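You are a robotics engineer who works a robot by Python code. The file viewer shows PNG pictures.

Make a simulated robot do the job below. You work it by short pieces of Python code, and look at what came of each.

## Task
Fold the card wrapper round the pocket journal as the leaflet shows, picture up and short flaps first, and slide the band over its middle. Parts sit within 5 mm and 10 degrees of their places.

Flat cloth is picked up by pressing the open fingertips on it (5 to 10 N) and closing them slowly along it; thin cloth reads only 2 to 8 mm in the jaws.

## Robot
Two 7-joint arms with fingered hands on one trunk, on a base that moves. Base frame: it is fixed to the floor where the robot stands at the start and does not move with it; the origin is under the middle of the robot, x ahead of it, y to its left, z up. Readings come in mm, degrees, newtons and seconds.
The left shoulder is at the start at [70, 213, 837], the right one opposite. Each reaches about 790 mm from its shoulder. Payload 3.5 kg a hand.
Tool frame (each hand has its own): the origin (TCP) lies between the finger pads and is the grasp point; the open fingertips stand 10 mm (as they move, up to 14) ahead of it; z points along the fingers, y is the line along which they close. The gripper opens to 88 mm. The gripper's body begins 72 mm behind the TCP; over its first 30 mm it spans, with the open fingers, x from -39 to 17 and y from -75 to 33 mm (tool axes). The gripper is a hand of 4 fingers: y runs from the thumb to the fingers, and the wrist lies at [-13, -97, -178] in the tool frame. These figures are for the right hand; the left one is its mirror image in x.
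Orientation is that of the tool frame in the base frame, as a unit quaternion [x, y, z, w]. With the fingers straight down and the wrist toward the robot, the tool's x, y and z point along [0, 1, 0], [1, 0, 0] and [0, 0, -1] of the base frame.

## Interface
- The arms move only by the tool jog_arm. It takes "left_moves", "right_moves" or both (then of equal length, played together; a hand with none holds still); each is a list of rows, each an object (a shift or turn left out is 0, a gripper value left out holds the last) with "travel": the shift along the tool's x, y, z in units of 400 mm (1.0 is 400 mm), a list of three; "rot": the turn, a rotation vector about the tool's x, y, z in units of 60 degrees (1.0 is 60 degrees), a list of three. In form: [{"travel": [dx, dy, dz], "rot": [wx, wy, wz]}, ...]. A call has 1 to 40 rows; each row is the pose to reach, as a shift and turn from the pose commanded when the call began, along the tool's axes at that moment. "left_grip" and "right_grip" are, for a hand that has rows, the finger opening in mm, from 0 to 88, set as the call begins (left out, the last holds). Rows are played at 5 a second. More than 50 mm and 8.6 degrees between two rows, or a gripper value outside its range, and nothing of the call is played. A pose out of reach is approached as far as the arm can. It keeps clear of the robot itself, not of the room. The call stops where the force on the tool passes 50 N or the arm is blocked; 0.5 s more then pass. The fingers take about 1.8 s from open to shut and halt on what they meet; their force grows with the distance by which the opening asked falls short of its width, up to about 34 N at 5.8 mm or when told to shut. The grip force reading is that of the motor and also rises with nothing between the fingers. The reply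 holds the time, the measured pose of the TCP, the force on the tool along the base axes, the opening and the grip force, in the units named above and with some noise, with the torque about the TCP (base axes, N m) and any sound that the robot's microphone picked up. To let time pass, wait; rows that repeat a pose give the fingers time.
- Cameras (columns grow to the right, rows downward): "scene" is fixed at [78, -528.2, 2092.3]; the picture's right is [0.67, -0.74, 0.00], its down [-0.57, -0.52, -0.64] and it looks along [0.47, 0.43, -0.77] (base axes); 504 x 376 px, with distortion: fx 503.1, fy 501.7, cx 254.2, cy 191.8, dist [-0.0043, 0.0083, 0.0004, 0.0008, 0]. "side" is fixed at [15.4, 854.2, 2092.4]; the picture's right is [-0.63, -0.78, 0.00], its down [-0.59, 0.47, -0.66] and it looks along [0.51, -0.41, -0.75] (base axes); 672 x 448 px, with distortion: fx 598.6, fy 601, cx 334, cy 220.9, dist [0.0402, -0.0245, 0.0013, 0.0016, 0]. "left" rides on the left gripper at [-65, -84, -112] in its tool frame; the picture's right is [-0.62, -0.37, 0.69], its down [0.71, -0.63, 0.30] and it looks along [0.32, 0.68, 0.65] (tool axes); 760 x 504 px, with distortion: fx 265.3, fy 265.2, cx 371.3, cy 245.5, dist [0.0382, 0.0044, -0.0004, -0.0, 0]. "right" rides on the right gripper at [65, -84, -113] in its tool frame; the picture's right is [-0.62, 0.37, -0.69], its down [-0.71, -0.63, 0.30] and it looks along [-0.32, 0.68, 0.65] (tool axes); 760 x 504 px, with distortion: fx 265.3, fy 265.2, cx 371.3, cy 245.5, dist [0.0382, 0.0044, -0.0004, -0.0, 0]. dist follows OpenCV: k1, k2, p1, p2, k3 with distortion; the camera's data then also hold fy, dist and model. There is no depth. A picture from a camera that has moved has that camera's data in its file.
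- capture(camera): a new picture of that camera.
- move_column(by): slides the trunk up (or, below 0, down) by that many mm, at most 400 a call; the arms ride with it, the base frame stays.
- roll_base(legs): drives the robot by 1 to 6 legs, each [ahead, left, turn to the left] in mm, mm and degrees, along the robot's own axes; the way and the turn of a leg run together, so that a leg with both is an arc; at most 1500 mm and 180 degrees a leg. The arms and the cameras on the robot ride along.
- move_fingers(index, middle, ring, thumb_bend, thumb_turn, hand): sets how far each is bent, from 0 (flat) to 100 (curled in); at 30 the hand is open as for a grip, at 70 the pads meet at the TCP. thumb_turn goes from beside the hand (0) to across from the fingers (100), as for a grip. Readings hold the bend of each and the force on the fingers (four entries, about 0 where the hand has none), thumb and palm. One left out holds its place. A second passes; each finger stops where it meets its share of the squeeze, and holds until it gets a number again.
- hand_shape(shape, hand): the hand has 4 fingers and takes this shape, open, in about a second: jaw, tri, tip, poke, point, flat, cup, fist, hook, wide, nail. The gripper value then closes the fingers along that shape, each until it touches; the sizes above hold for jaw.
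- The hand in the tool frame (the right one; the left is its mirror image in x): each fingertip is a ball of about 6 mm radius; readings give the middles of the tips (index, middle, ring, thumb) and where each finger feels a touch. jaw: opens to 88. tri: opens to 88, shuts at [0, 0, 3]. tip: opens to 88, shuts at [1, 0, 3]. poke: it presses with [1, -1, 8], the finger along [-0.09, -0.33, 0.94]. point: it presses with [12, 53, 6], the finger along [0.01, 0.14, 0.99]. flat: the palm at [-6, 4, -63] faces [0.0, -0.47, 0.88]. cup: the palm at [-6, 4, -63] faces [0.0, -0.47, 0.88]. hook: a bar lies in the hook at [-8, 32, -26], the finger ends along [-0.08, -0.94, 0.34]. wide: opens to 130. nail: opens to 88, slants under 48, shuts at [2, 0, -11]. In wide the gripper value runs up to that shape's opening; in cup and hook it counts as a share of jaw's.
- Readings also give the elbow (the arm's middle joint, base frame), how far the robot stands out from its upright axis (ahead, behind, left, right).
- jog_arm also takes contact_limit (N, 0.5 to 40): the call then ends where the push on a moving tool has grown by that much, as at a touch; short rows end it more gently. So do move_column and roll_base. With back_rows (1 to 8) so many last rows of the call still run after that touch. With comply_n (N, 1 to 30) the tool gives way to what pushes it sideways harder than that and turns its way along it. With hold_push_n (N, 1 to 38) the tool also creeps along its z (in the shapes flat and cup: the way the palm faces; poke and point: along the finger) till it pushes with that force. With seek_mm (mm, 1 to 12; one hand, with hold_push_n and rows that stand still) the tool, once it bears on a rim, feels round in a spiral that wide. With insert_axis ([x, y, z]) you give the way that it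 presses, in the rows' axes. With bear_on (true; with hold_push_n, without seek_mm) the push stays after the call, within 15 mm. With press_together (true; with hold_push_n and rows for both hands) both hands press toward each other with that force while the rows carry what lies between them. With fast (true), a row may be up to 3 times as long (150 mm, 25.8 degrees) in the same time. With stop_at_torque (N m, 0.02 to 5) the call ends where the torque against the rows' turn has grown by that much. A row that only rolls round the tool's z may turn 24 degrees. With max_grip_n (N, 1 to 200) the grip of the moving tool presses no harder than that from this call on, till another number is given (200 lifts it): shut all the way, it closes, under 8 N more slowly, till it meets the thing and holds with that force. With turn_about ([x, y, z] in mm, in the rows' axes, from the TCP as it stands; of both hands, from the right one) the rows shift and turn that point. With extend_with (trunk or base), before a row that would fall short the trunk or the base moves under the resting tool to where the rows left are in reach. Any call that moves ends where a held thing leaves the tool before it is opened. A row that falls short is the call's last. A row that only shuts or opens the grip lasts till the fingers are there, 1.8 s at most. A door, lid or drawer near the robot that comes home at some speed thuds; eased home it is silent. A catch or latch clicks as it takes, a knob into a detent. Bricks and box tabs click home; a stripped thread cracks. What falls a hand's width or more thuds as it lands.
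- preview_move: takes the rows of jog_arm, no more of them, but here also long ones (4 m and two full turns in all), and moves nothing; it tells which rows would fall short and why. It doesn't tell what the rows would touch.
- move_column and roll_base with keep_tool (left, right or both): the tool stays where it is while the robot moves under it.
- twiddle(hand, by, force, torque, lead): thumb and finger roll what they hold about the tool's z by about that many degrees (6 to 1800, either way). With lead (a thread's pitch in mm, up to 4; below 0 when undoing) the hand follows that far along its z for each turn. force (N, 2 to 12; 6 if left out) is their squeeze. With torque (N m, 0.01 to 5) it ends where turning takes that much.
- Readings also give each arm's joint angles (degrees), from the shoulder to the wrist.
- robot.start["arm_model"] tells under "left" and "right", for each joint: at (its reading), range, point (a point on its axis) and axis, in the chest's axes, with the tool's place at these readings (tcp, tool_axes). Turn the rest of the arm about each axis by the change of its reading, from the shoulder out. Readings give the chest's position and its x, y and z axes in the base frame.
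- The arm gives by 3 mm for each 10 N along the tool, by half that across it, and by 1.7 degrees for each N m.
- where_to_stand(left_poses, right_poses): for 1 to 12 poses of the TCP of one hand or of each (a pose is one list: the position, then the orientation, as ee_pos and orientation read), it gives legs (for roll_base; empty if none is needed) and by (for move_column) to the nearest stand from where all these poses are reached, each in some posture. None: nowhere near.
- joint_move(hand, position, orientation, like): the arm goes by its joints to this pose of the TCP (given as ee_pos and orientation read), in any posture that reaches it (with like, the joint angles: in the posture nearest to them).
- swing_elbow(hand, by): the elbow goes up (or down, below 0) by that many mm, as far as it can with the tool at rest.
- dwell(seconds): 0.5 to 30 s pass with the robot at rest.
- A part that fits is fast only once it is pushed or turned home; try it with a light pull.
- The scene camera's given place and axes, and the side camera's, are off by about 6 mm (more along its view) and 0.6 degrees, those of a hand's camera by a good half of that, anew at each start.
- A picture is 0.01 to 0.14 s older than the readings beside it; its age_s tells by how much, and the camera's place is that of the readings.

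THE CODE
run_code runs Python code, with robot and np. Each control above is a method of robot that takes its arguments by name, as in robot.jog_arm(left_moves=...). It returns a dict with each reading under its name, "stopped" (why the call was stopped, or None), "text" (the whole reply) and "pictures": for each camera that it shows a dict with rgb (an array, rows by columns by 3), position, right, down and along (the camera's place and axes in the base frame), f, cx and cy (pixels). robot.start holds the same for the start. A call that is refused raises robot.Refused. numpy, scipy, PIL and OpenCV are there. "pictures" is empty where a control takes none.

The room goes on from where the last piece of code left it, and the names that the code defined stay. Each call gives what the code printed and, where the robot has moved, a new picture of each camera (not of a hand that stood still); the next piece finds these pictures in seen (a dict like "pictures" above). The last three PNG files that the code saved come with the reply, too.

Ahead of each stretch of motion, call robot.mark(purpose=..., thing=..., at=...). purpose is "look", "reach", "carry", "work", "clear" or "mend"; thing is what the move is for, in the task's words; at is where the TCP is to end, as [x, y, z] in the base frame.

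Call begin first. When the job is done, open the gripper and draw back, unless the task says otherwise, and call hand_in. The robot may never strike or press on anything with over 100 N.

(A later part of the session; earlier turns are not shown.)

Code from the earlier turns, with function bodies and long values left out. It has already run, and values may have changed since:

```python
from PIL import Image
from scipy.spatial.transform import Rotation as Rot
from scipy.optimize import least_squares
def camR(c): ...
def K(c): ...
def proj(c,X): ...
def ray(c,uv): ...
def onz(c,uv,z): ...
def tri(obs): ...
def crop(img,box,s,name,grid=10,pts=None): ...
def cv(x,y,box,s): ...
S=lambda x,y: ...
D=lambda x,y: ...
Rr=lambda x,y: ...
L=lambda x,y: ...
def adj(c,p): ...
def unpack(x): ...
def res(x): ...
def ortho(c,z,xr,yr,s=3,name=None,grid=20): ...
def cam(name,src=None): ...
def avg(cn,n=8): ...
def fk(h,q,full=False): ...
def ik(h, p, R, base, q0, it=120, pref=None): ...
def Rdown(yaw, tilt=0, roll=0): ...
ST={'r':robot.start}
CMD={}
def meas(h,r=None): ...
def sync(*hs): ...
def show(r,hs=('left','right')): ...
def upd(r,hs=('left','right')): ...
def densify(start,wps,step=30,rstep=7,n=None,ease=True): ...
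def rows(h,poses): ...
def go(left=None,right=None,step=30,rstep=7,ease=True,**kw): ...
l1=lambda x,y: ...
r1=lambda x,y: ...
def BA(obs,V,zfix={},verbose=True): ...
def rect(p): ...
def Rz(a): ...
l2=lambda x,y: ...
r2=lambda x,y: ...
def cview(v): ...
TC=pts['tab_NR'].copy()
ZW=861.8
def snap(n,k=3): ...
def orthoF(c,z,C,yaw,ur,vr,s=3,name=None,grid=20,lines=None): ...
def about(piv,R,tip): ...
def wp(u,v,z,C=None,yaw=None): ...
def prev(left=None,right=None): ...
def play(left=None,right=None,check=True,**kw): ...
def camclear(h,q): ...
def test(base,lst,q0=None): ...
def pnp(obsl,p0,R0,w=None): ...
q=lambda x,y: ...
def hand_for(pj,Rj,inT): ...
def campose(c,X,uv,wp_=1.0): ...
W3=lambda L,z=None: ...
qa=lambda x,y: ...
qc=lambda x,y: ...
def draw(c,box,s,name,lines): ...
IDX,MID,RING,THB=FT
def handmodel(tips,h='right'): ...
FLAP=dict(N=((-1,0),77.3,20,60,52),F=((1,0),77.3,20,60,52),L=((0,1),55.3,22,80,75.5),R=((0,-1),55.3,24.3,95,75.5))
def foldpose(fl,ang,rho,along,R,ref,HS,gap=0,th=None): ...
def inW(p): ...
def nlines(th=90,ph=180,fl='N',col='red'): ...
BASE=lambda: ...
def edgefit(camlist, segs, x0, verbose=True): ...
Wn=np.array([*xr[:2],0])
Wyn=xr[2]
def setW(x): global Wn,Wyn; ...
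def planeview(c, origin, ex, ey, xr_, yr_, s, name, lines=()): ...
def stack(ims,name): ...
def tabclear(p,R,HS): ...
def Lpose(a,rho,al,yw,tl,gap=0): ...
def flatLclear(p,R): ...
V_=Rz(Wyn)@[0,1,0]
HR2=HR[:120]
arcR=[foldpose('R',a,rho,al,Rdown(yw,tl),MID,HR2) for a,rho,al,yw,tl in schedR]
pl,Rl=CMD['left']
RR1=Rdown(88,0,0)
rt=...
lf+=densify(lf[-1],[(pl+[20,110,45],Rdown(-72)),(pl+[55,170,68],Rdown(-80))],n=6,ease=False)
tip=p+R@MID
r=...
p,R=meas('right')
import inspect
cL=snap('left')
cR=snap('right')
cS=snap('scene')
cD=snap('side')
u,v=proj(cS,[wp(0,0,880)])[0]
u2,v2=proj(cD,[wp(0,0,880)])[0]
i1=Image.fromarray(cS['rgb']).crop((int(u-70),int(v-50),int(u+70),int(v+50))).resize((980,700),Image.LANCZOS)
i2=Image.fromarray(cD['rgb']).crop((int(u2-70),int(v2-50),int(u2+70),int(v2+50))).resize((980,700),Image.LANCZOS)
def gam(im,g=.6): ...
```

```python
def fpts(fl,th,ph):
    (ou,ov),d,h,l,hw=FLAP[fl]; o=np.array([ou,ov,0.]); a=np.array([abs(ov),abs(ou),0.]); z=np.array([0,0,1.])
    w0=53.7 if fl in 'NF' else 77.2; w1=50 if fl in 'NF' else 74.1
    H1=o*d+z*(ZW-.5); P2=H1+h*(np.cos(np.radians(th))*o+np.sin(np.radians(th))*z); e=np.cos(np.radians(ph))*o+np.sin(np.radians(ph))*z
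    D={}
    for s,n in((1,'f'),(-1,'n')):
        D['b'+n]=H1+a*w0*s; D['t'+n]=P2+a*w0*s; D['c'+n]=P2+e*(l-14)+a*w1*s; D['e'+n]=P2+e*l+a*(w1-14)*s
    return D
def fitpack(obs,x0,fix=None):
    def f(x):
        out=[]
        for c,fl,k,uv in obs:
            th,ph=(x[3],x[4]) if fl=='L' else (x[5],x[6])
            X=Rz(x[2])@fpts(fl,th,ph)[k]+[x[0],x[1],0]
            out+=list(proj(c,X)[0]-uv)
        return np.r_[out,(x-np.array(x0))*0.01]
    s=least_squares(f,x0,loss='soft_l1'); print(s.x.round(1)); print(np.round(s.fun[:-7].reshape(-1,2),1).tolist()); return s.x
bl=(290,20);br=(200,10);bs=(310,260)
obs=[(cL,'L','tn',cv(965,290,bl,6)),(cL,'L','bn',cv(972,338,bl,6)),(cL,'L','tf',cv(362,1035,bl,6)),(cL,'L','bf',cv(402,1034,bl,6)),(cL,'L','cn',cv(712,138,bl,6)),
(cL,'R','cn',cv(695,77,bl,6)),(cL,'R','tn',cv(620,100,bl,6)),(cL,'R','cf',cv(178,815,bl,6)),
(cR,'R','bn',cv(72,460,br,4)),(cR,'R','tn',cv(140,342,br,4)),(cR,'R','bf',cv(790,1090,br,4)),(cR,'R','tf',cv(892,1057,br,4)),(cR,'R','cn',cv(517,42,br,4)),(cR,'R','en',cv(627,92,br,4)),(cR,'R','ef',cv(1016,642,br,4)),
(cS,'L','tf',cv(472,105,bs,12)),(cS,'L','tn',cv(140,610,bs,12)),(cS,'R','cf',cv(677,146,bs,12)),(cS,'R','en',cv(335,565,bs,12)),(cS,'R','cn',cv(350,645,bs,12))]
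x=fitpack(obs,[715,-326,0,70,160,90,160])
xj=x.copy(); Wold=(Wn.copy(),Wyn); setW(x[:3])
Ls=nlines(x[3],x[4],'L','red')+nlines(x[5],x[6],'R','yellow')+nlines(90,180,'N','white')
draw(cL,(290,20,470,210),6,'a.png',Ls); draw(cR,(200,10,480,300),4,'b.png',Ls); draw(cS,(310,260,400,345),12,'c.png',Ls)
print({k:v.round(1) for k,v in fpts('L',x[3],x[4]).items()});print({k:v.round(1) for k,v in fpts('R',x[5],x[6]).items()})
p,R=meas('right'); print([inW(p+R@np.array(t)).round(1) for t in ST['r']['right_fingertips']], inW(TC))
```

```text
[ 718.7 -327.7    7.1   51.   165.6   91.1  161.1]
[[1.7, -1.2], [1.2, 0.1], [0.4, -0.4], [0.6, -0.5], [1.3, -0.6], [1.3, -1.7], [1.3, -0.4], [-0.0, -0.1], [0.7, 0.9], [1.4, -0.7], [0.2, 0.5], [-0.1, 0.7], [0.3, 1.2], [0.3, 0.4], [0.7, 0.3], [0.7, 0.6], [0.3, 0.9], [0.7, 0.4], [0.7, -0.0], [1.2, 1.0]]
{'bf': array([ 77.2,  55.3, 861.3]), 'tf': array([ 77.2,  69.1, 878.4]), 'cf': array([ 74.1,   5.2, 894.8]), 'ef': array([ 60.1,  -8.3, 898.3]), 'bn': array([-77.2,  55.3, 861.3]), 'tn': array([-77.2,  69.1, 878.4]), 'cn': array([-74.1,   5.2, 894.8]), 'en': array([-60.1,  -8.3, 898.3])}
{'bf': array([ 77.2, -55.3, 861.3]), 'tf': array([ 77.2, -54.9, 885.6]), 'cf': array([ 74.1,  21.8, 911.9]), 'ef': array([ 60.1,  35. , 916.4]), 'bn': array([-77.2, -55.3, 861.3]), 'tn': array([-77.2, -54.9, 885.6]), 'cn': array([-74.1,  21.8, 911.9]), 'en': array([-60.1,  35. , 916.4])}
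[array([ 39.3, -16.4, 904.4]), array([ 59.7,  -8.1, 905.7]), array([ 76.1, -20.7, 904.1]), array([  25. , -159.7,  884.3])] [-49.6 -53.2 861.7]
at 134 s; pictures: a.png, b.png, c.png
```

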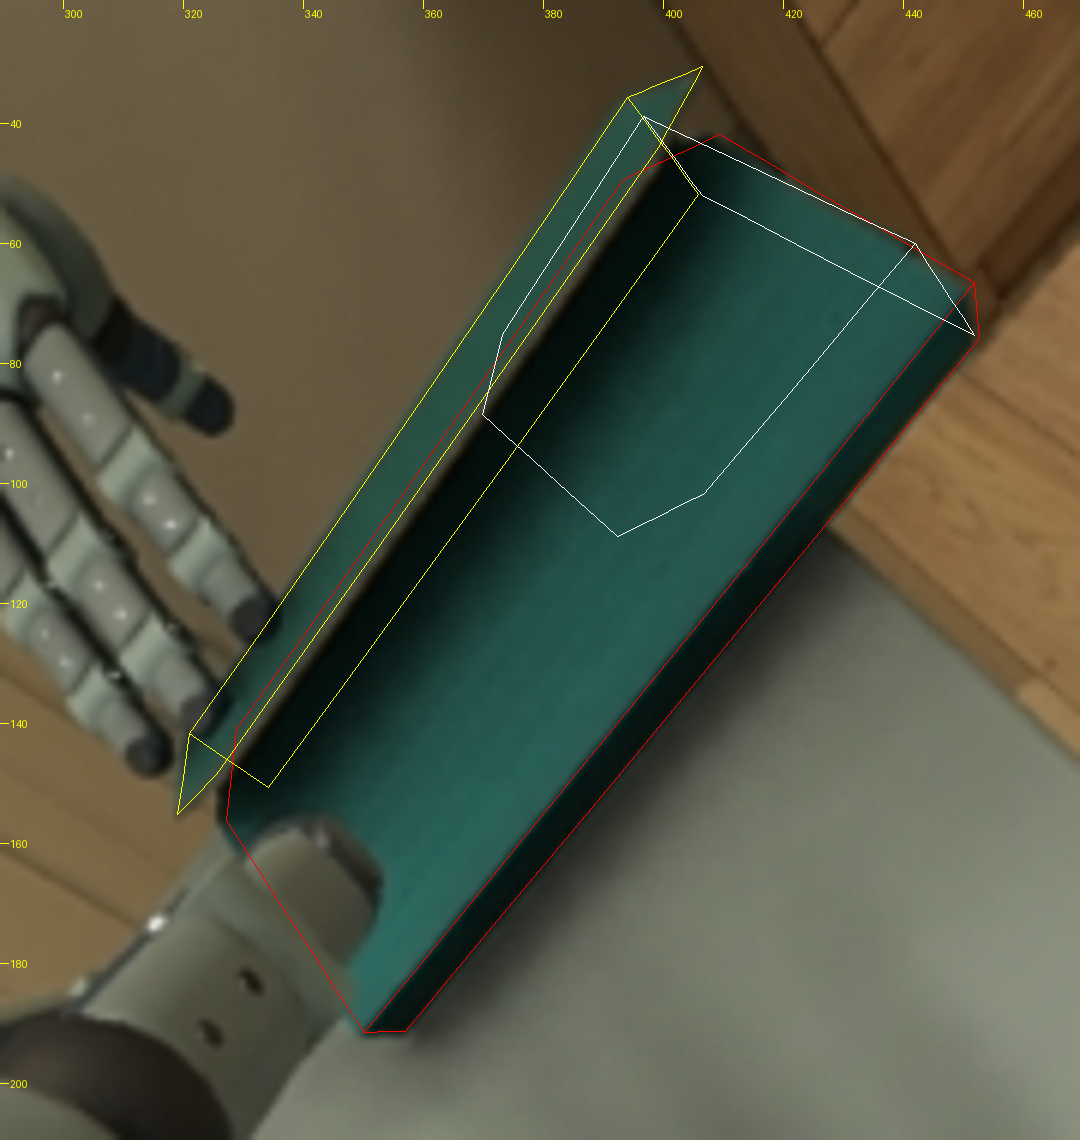

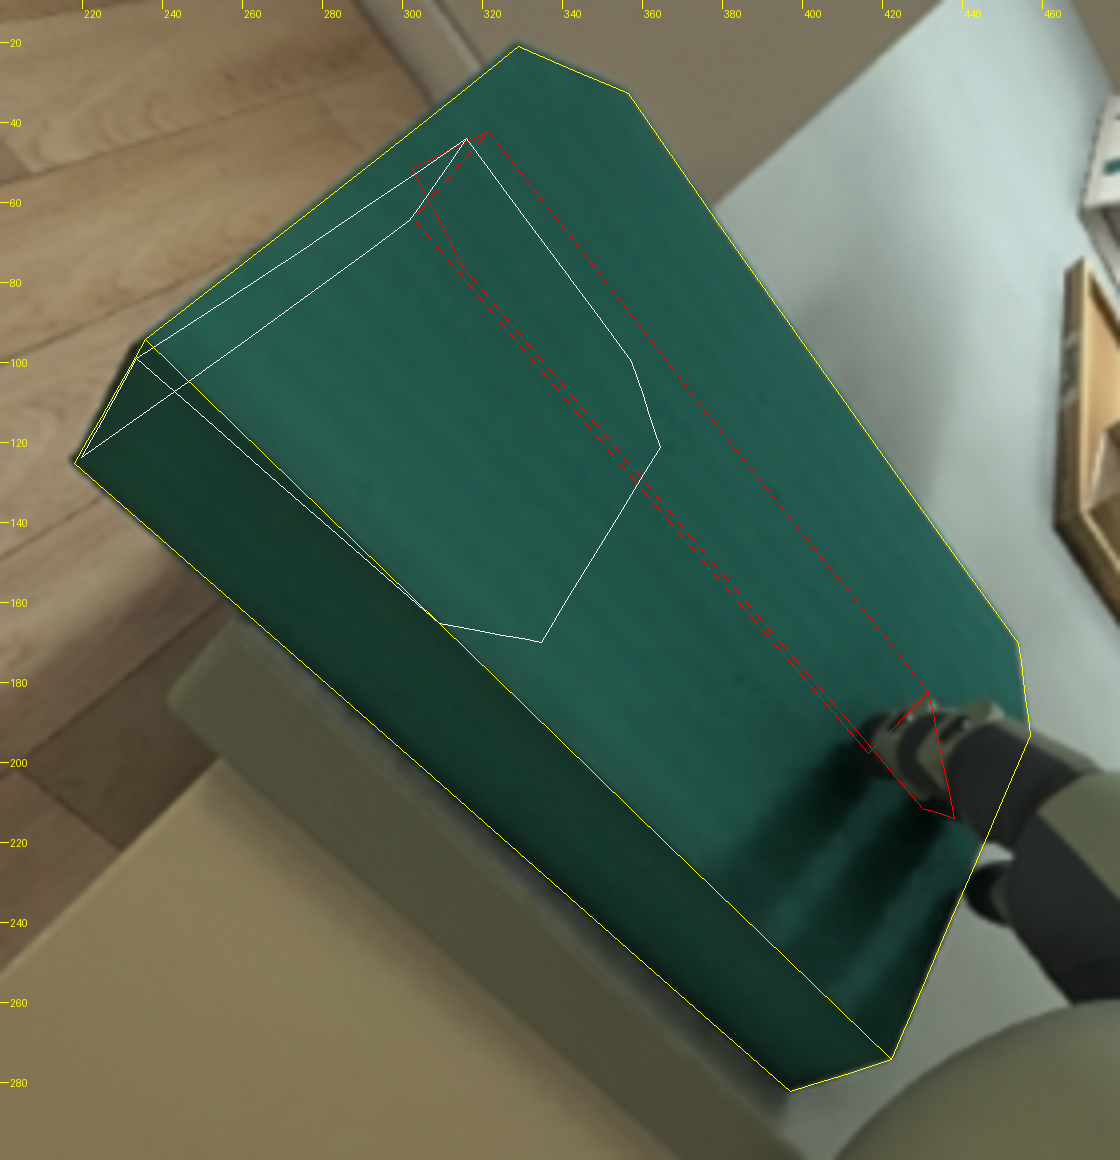

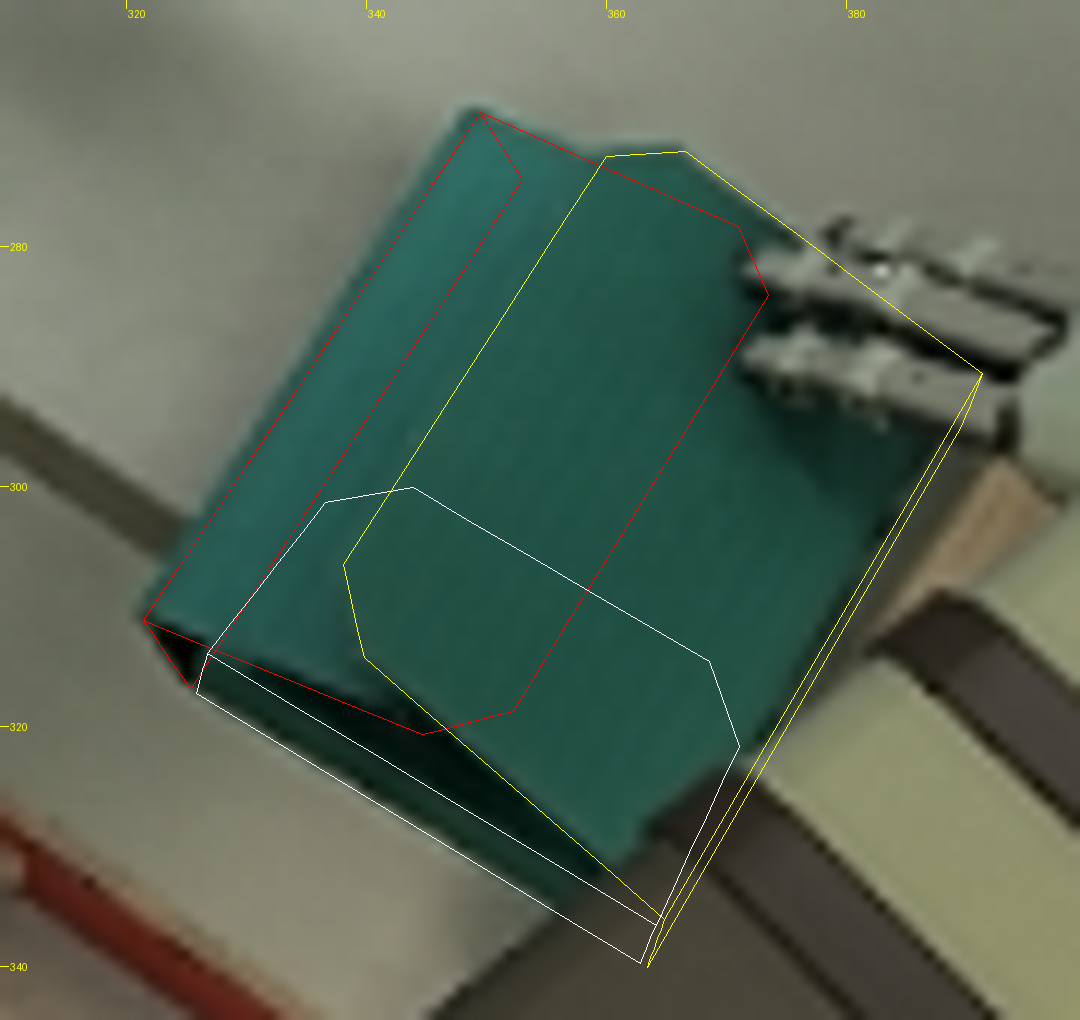

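```python
print(np.round(HR2,0).tolist())
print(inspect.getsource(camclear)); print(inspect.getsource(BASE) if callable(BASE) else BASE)
for nm in ['WIDE','HW','Wt','wt']:
    if nm in globals(): print(nm, globals()[nm])
Rl=Rdown(-90+Wyn)
b=(275.7,-219.3,-4.7,1213)
test(b,[('sq','left',wp(-40,7,868),Rl),('sqhi','left',wp(-40,7,925),Rl),('pre','left',wp(-125,0,880),Rdown(-86.6)),('band','left',np.array([862,95.7,888]),Rdown(-90)),('end','left',wp(-18,0,882),Rdown(-86.6))])
for yw in (88,95,100,105,110):
    p,R=about(wp(62,-3,890),Rdown(yw),MID); test(b,[('r%d'%yw,'right',p,R)])
print(CMD['left'][0],CMD['right'][0],MID)
```

```text
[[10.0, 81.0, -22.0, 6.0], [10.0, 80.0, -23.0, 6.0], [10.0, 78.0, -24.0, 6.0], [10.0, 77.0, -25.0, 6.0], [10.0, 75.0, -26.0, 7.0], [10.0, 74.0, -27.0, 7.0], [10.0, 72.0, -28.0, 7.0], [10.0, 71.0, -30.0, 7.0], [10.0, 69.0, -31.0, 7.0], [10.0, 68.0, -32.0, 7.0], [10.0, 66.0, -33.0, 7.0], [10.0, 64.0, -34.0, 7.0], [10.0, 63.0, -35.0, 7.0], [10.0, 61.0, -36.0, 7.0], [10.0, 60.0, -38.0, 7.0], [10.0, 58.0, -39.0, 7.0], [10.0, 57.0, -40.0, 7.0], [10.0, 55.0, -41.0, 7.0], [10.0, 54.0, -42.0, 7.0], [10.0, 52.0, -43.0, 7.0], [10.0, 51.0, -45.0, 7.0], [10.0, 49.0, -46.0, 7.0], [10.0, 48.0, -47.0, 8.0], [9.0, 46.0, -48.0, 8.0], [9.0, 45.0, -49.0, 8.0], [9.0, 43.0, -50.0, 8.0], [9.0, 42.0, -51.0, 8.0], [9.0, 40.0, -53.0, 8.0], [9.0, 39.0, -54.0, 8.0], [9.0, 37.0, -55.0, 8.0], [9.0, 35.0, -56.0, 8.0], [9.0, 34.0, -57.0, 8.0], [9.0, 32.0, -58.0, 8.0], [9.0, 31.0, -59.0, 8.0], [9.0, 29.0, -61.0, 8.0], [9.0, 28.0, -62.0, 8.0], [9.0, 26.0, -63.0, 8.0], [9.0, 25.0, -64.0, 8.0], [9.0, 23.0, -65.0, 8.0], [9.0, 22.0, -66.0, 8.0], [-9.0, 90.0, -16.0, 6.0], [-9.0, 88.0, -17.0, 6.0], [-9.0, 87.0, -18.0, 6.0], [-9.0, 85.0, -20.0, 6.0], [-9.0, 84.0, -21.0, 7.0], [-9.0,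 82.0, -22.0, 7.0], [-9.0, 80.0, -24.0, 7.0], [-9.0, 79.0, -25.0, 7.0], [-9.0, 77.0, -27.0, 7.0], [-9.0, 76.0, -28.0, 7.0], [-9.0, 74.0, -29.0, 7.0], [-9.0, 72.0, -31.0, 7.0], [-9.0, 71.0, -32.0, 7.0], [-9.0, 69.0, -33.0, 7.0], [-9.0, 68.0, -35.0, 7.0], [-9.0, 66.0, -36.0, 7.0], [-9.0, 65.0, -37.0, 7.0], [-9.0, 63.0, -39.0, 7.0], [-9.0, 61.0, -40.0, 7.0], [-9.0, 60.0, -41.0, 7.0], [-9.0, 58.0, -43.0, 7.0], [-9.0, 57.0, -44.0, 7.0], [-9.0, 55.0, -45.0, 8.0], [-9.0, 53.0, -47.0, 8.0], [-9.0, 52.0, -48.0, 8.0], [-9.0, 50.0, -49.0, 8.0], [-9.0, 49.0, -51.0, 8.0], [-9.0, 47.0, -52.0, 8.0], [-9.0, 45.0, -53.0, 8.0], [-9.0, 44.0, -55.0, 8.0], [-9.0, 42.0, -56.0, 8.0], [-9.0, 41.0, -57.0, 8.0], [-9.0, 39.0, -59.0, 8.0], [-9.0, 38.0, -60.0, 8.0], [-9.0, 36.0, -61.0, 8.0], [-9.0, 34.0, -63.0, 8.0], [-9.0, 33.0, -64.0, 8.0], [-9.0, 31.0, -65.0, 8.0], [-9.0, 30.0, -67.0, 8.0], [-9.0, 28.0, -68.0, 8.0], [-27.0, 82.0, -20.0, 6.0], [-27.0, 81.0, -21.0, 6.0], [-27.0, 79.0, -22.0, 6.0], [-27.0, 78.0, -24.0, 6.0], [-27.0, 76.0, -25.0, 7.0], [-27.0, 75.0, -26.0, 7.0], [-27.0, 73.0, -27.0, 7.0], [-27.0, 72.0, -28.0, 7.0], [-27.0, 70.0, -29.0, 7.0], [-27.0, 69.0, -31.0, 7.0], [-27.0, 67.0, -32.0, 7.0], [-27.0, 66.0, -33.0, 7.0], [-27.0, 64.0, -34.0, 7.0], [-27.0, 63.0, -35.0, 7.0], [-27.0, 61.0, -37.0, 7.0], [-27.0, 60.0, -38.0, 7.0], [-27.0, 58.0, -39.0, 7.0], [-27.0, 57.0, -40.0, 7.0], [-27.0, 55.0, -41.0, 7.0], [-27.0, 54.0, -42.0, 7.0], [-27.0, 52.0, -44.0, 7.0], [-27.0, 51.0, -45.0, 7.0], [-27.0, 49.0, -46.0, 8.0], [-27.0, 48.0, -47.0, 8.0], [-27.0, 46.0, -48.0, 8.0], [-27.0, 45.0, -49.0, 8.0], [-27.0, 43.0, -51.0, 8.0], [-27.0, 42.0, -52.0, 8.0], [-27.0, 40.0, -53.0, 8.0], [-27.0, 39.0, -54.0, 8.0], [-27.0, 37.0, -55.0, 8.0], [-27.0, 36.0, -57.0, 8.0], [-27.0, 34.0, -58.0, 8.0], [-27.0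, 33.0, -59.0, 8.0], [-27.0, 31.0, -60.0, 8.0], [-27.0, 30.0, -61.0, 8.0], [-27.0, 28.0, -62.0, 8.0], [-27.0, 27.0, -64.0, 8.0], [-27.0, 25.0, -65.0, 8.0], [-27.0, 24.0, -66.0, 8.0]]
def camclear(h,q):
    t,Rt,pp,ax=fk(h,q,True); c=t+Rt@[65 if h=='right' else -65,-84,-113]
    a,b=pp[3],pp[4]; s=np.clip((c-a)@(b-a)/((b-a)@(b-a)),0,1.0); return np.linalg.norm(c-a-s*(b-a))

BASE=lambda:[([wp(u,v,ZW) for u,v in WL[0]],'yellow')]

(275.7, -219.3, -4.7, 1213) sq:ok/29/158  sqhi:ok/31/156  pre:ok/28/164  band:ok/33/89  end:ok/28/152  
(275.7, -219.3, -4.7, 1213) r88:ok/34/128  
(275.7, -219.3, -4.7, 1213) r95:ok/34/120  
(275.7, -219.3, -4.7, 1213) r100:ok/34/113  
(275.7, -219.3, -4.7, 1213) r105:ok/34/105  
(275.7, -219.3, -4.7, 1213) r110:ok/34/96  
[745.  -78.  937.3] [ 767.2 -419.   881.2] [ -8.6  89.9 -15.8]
at 134 s; pictures: none, as the robot has not moved
```

```python
Rl=Rdown(-90+Wyn)
robot.mark(purpose='mend',thing='card wrapper: leaning left wall',at=wp(-40,7,893).round().tolist())
upd(robot.hand_shape(shape='wide',hand='left'),['left'])
r=go(left=[(wp(-38,45,935),Rl),(wp(-40,7,922),Rl),(wp(-40,7,893),Rl)],step=35,left_grip=130,max_grip_n=12)
print(r['left_fingertips'])
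cL=snap('left'); cR=snap('right'); cS=snap('scene')
p,R=meas('left'); print([inW(p+R@np.array(t)).round(1) for t in ST['r']['left_fingertips']])
Image.fromarray(gam(cL['rgb'],.7)).resize((1520,1008),Image.LANCZOS).save('a.png')
Image.fromarray(gam(cR['rgb'],.7)).resize((1520,1008),Image.LANCZOS).save('b.png')
```

```text
t 135.1 stopped None base [275.7, -219.3, -4.7] chest [278.9, -221.4, 1213.2]
  left [745.0, -76.2, 940.1] F [-0.5, -0.2, 0.4] M [0.01, 0.0, -0.01] w 107.6 g 0.1 ff [0.1, 0.0, 0.1, 0.0, 0.1, 0.1] q [130.  30.   7. 109. -12. -21. -89.]
  > right_touch: [-, [-8.1, 94.6, -17.3], -, -]
t 137.8 stopped None base [275.7, -219.3, -4.7] chest [280.3, -222.2, 1213.3]
  left [676.9, -324.5, 888.9] F [-1.3, 0.1, 0.7] M [0.0, -0.01, -0.01] w 129.4 g 0.0 ff [0.0, 0.0, 0.0, 0.0, 0.0, 0.1] q [115.  -3.  32. 105.  -4.   3. -64.]
  > right_touch: [-, [-8.3, 94.6, -18.1], -, -]
[[-4.7, 69.9, -12.2], [9.0, 70.6, -10.8], [22.4, 71.8, -13.5], [0.2, -70.4, -13.1]]
[array([-45.7, -61.8, 899.4]), array([-32. , -62.5, 897.9]), array([-18.5, -63.7, 900.5]), array([-40.9,  78.4, 903.7])]
at 138 s; pictures: scene, left, side, a.png, b.png
```

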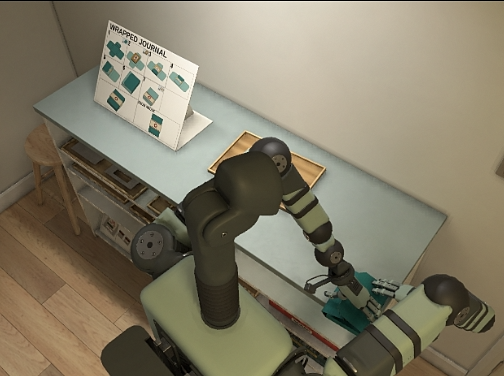

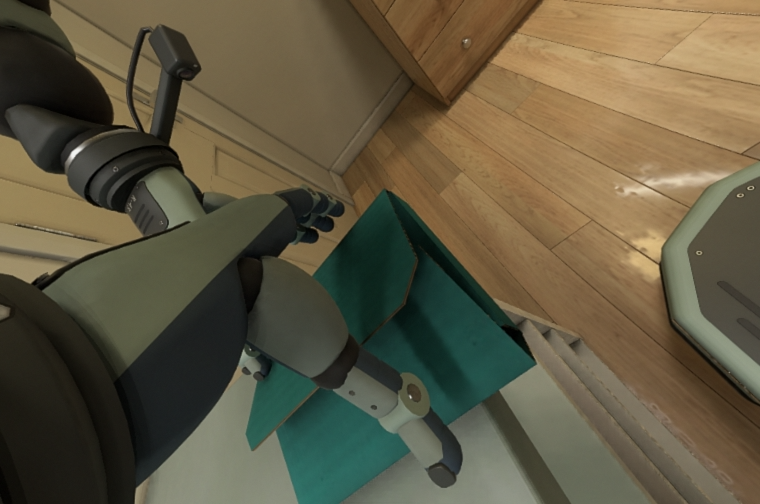

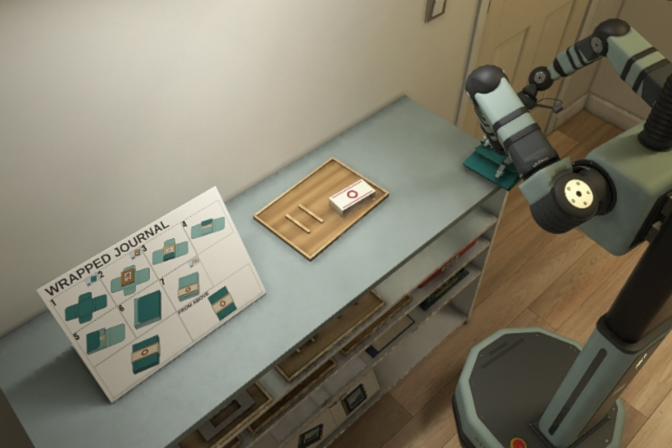

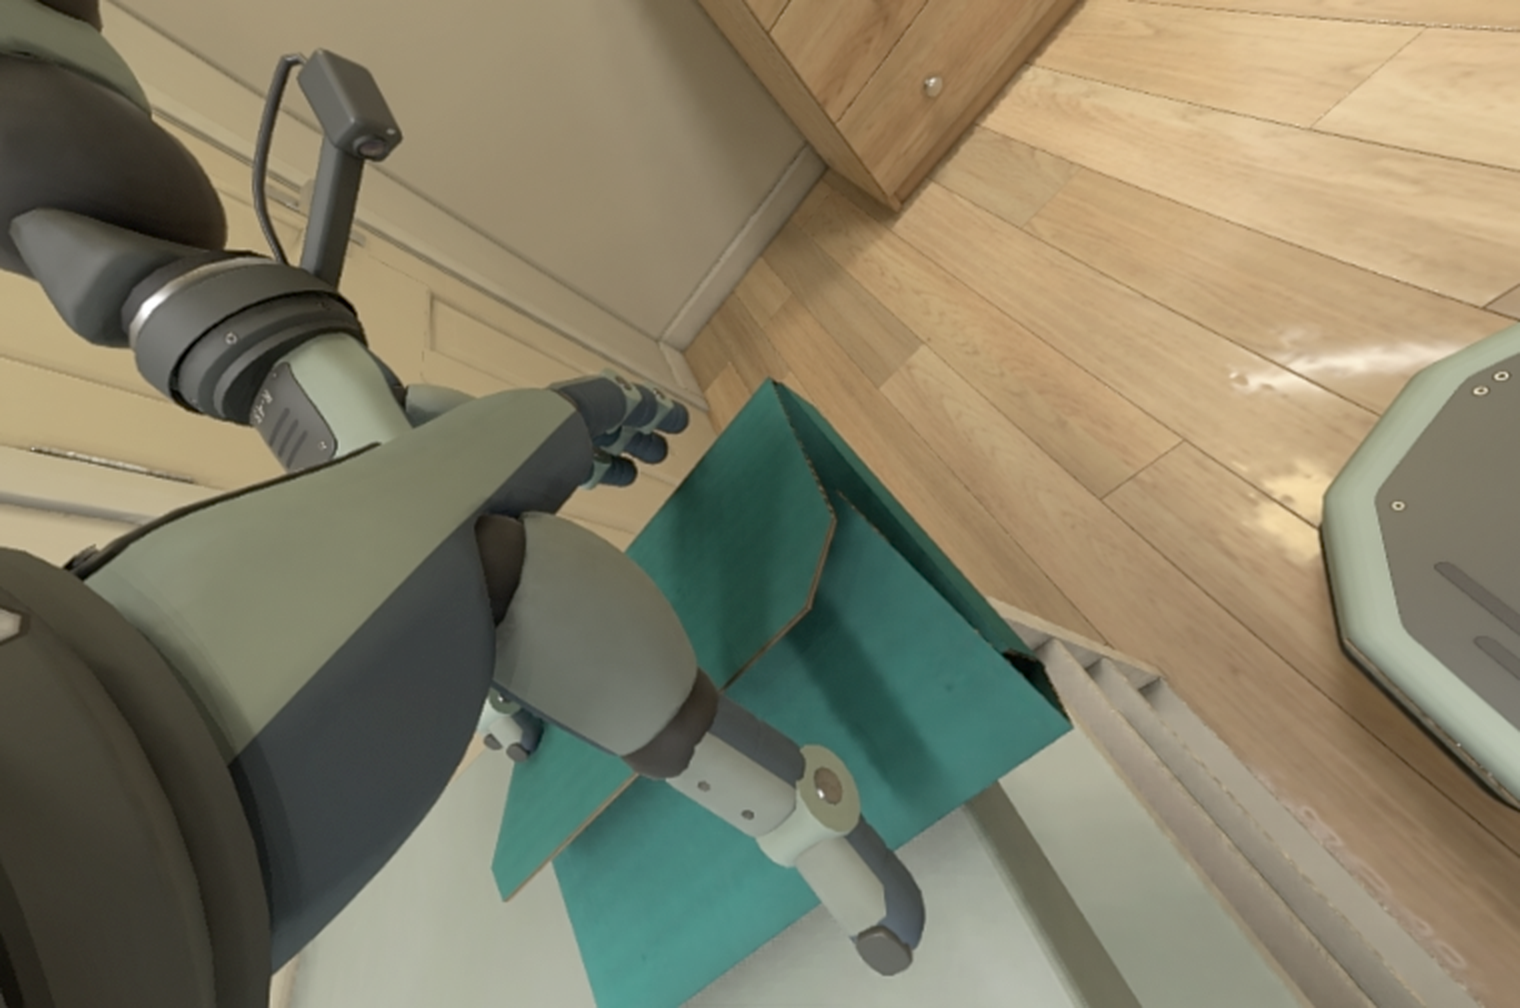

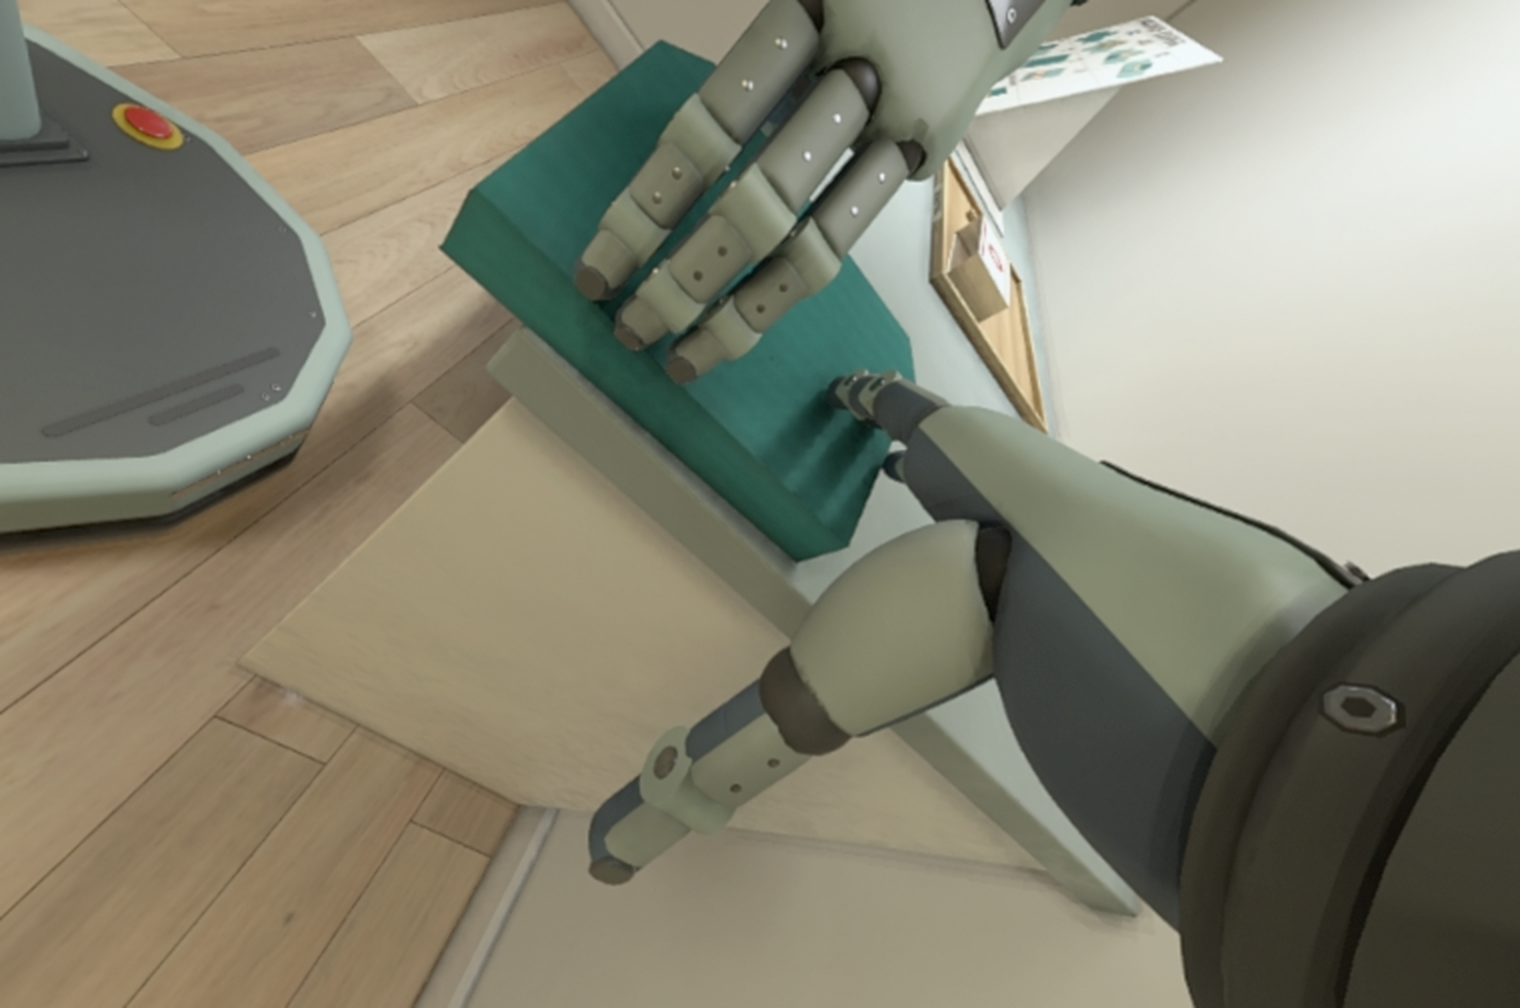

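```python
Ls=nlines(xj[3],xj[4],'L','red')+nlines(xj[5],xj[6],'R','yellow')+nlines(90,180,'N','white')
p,R=meas('left'); T=np.array([p+R@np.array(t) for t in ST['r']['left_fingertips']])
def ballines(c,T,r=6,col='cyan'):
    out=[]
    for t in T:
        d=t-c['position']; d/=np.linalg.norm(d); a=np.cross(d,[0,0,1.]); a/=np.linalg.norm(a); b=np.cross(d,a)
        out.append(([t+r*(np.cos(k)*a+np.sin(k)*b) for k in np.linspace(0,2*np.pi,17)],col))
    return out
def G(c,g=.65): d=dict(c); d['rgb']=gam(c['rgb'],g); return d
draw(G(cL),(230,170,560,504),3.5,'a.png',Ls+ballines(cL,T))
draw(G(cR),(200,10,480,300),4,'b.png',Ls+ballines(cR,T))
print(np.degrees(Rot.from_matrix(R@CMD['left'][1].T).as_rotvec()).round(2), (p-CMD['left'][0]).round(1))
```

```text
[1.4 0.4 0.1] [-1.2  1.2 -4.1]
at 138 s; pictures: a.png, b.png
```

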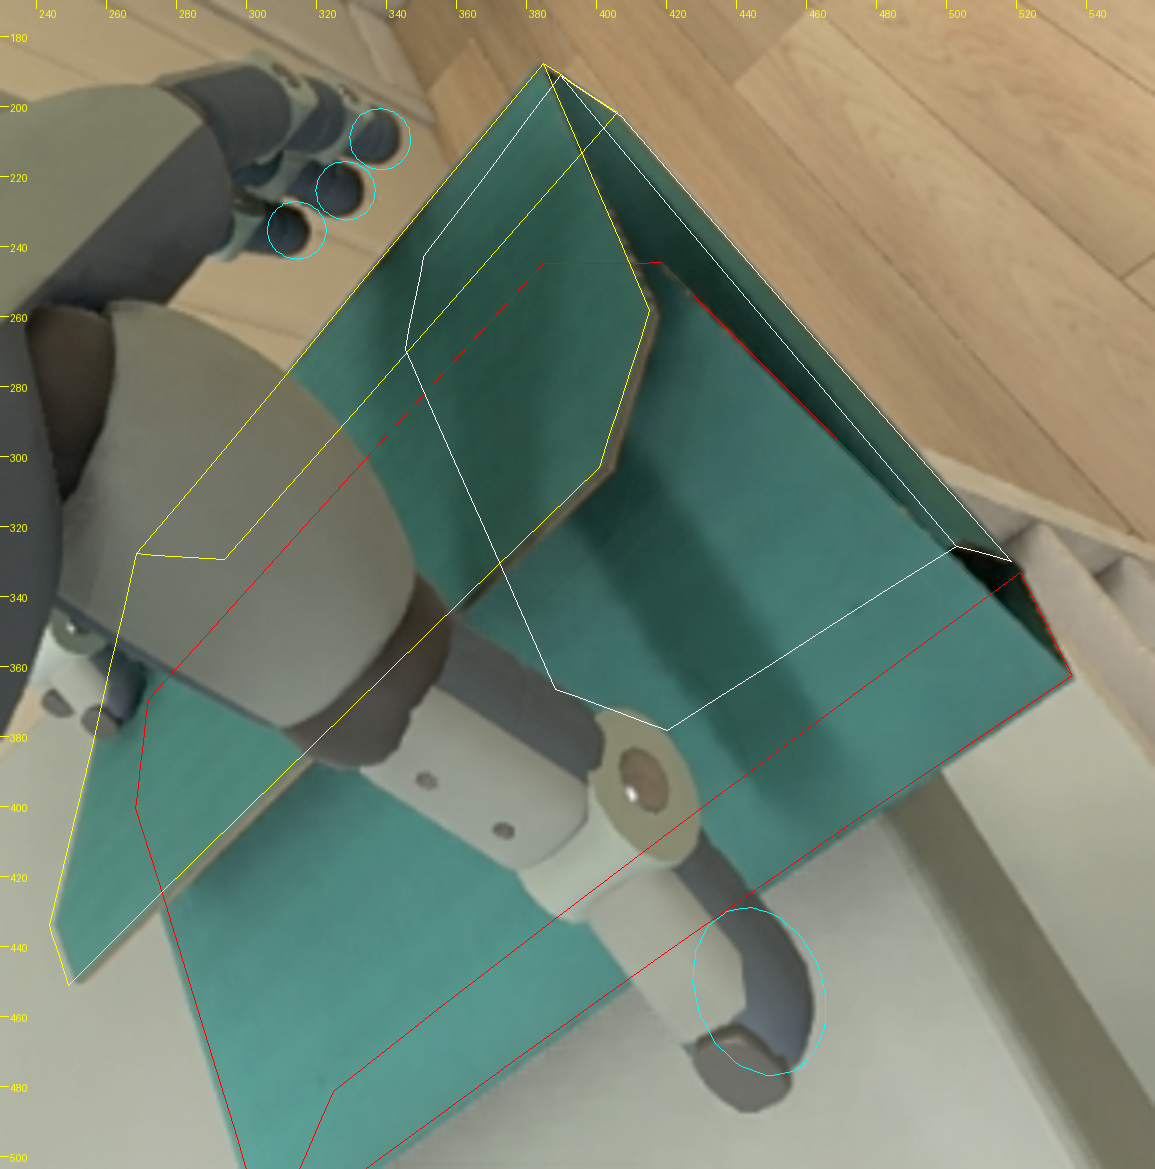

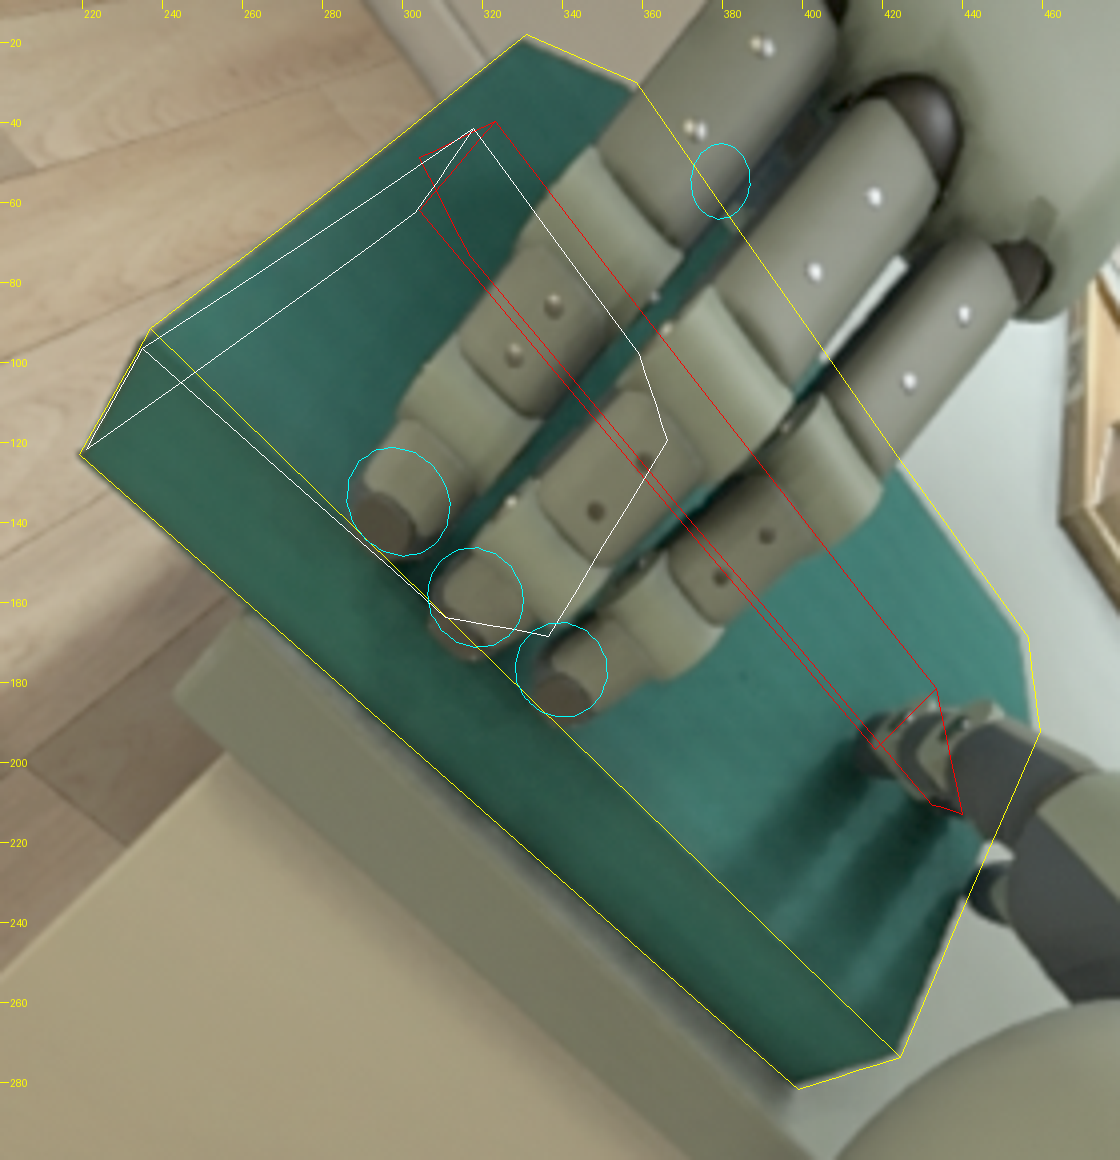

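```python
p0,R0=CMD['left']; Vv=Rz(Wyn)@[0,1,0]
p1=p0-2.3*Vv+[0,0,-20.8]; R1=Rdown(-90+Wyn,4.0)
robot.mark(purpose='mend',thing='card wrapper: leaning left wall',at=p1.round().tolist())
r=go(left=[(p0-2.3*Vv+[0,0,-9],Rdown(-90+Wyn,3.0)),(p1,R1)],step=8,contact_limit=5)
def tipsW(h):
    p,R=meas(h); return [inW(p+R@np.array(t)).round(1).tolist() for t in ST['r'][h+'_fingertips']]
print(tipsW('left'), r['left_touch'] if 'left_touch' in r else None)
show(r)
```

```text
t 139.2 stopped None base [275.7, -219.3, -4.7] chest [280.1, -222.2, 1213.3]
  left [678.2, -326.0, 869.6] F [0.3, 0.1, 1.4] M [0.09, 0.01, -0.04] w 129.4 g 0.0 ff [0.1, 0.1, 0.1, 0.1, 1.2, 0.1] q [110.  -1.  30. 104.  -9.   6. -69.]
  > left_touch: [-, -, -, [-0.9, -62.2, -12.1]]
  > right_touch: [-, [-7.6, 93.5, -18.4], -, -]
[[-44.5, -62.6, 885.0], [-30.8, -63.3, 883.5], [-17.4, -64.4, 886.2], [-39.7, 77.6, 879.5]] [None, None, None, [-0.9, -62.2, -12.1]]
t 139.2 stopped None base [275.7, -219.3, -4.7] chest [280.1, -222.2, 1213.3]
  left [678.2, -326.0, 869.6] F [0.3, 0.1, 1.4] M [0.09, 0.01, -0.04] w 129.4 g 0.0 ff [0.1, 0.1, 0.1, 0.1, 1.2, 0.1] q [110.  -1.  30. 104.  -9.   6. -69.]
  right [766.9, -420.4, 880.6] F [-0.6, -0.7, 4.4] M [0.39, -0.04, -0.02] w 130.7 g 2.2 ff [0.1, 4.4, 0.1, 0.0, 0.1, 0.0] q [107.   6. -14.  76. -57. -27. -74.]
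  > left_touch: [-, -, -, [-0.9, -62.2, -12.1]]
  > right_touch: [-, [-7.6, 93.5, -18.4], -, -]
at 139 s; pictures: scene, left, side
```

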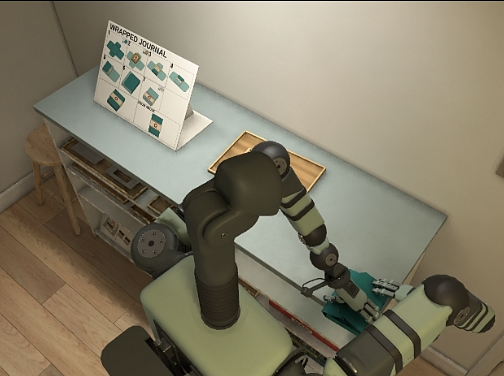

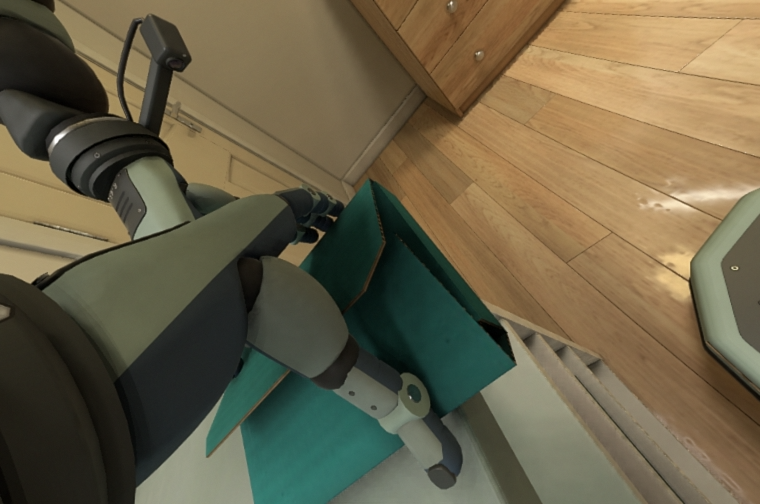

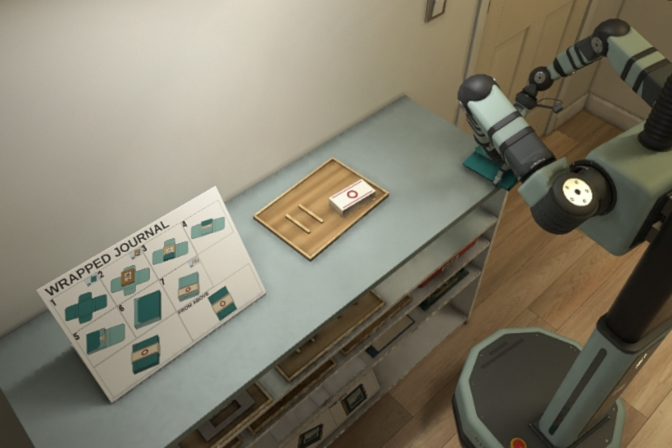

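```python
p0,R0=CMD['left']
p1=p0+[0,0,2.5]-0.5*Vv; R1=Rdown(-86.6,2.0)
robot.mark(purpose='mend',thing='card wrapper: squeeze the long walls upright',at=p1.round().tolist())
ps=densify(CMD['left'],[(p1,R1)],n=4)+[(p1,R1)]*3
r=play(left=ps,left_grip=100,max_grip_n=12)
print(tipsW('left'), r['left_touch'] if 'left_touch' in r else None)
show(r,['right'])
cL=snap('left'); cR=snap('right'); cS=snap('scene')
crop(gam(cL['rgb']),(200,150,560,504),3,'a.png',10)
crop(gam(cR['rgb']),(200,0,480,300),4,'b.png',10)
```

```text
t 140.7 stopped None base [275.7, -219.3, -4.7] chest [279.1, -222.1, 1212.6]
  left [676.4, -327.0, 873.2] F [-0.1, 1.6, 4.0] M [-0.1, -0.05, 0.22] w 120.5 g 6.4 ff [4.8, 1.7, 0.0, 0.0, 7.4, 0.1] q [111.  -2.  30. 102.  -8.   2. -70.]
  > left_touch: [[-3.8, 60.8, -10.7], [9.0, 59.8, -7.1], -, [0.5, -63.0, -7.0]]
  > right_touch: [-, [-8.1, 93.0, -18.2], -, -]
[[-49.7, -58.4, 882.3], [-35.7, -59.4, 879.8], [-22.3, -60.6, 883.8], [-38.0, 72.9, 881.2]] [[-3.8, 60.8, -10.7], [9.0, 59.8, -7.1], None, [0.5, -63.0, -7.0]]
t 140.7 stopped None base [275.7, -219.3, -4.7] chest [279.1, -222.1, 1212.6]
  right [766.3, -419.7, 880.1] F [-0.3, -0.1, 4.4] M [0.42, -0.03, 0.04] w 130.7 g 1.8 ff [0.2, 4.0, 0.1, 0.1, 0.1, 0.0] q [107.   6. -13.  76. -57. -27. -74.]
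  > left_touch: [[-3.8, 60.8, -10.7], [9.0, 59.8, -7.1], -, [0.5, -63.0, -7.0]]
  > right_touch: [-, [-8.1, 93.0, -18.2], -, -]
at 141 s; pictures: scene, left, side, a.png, b.png
```

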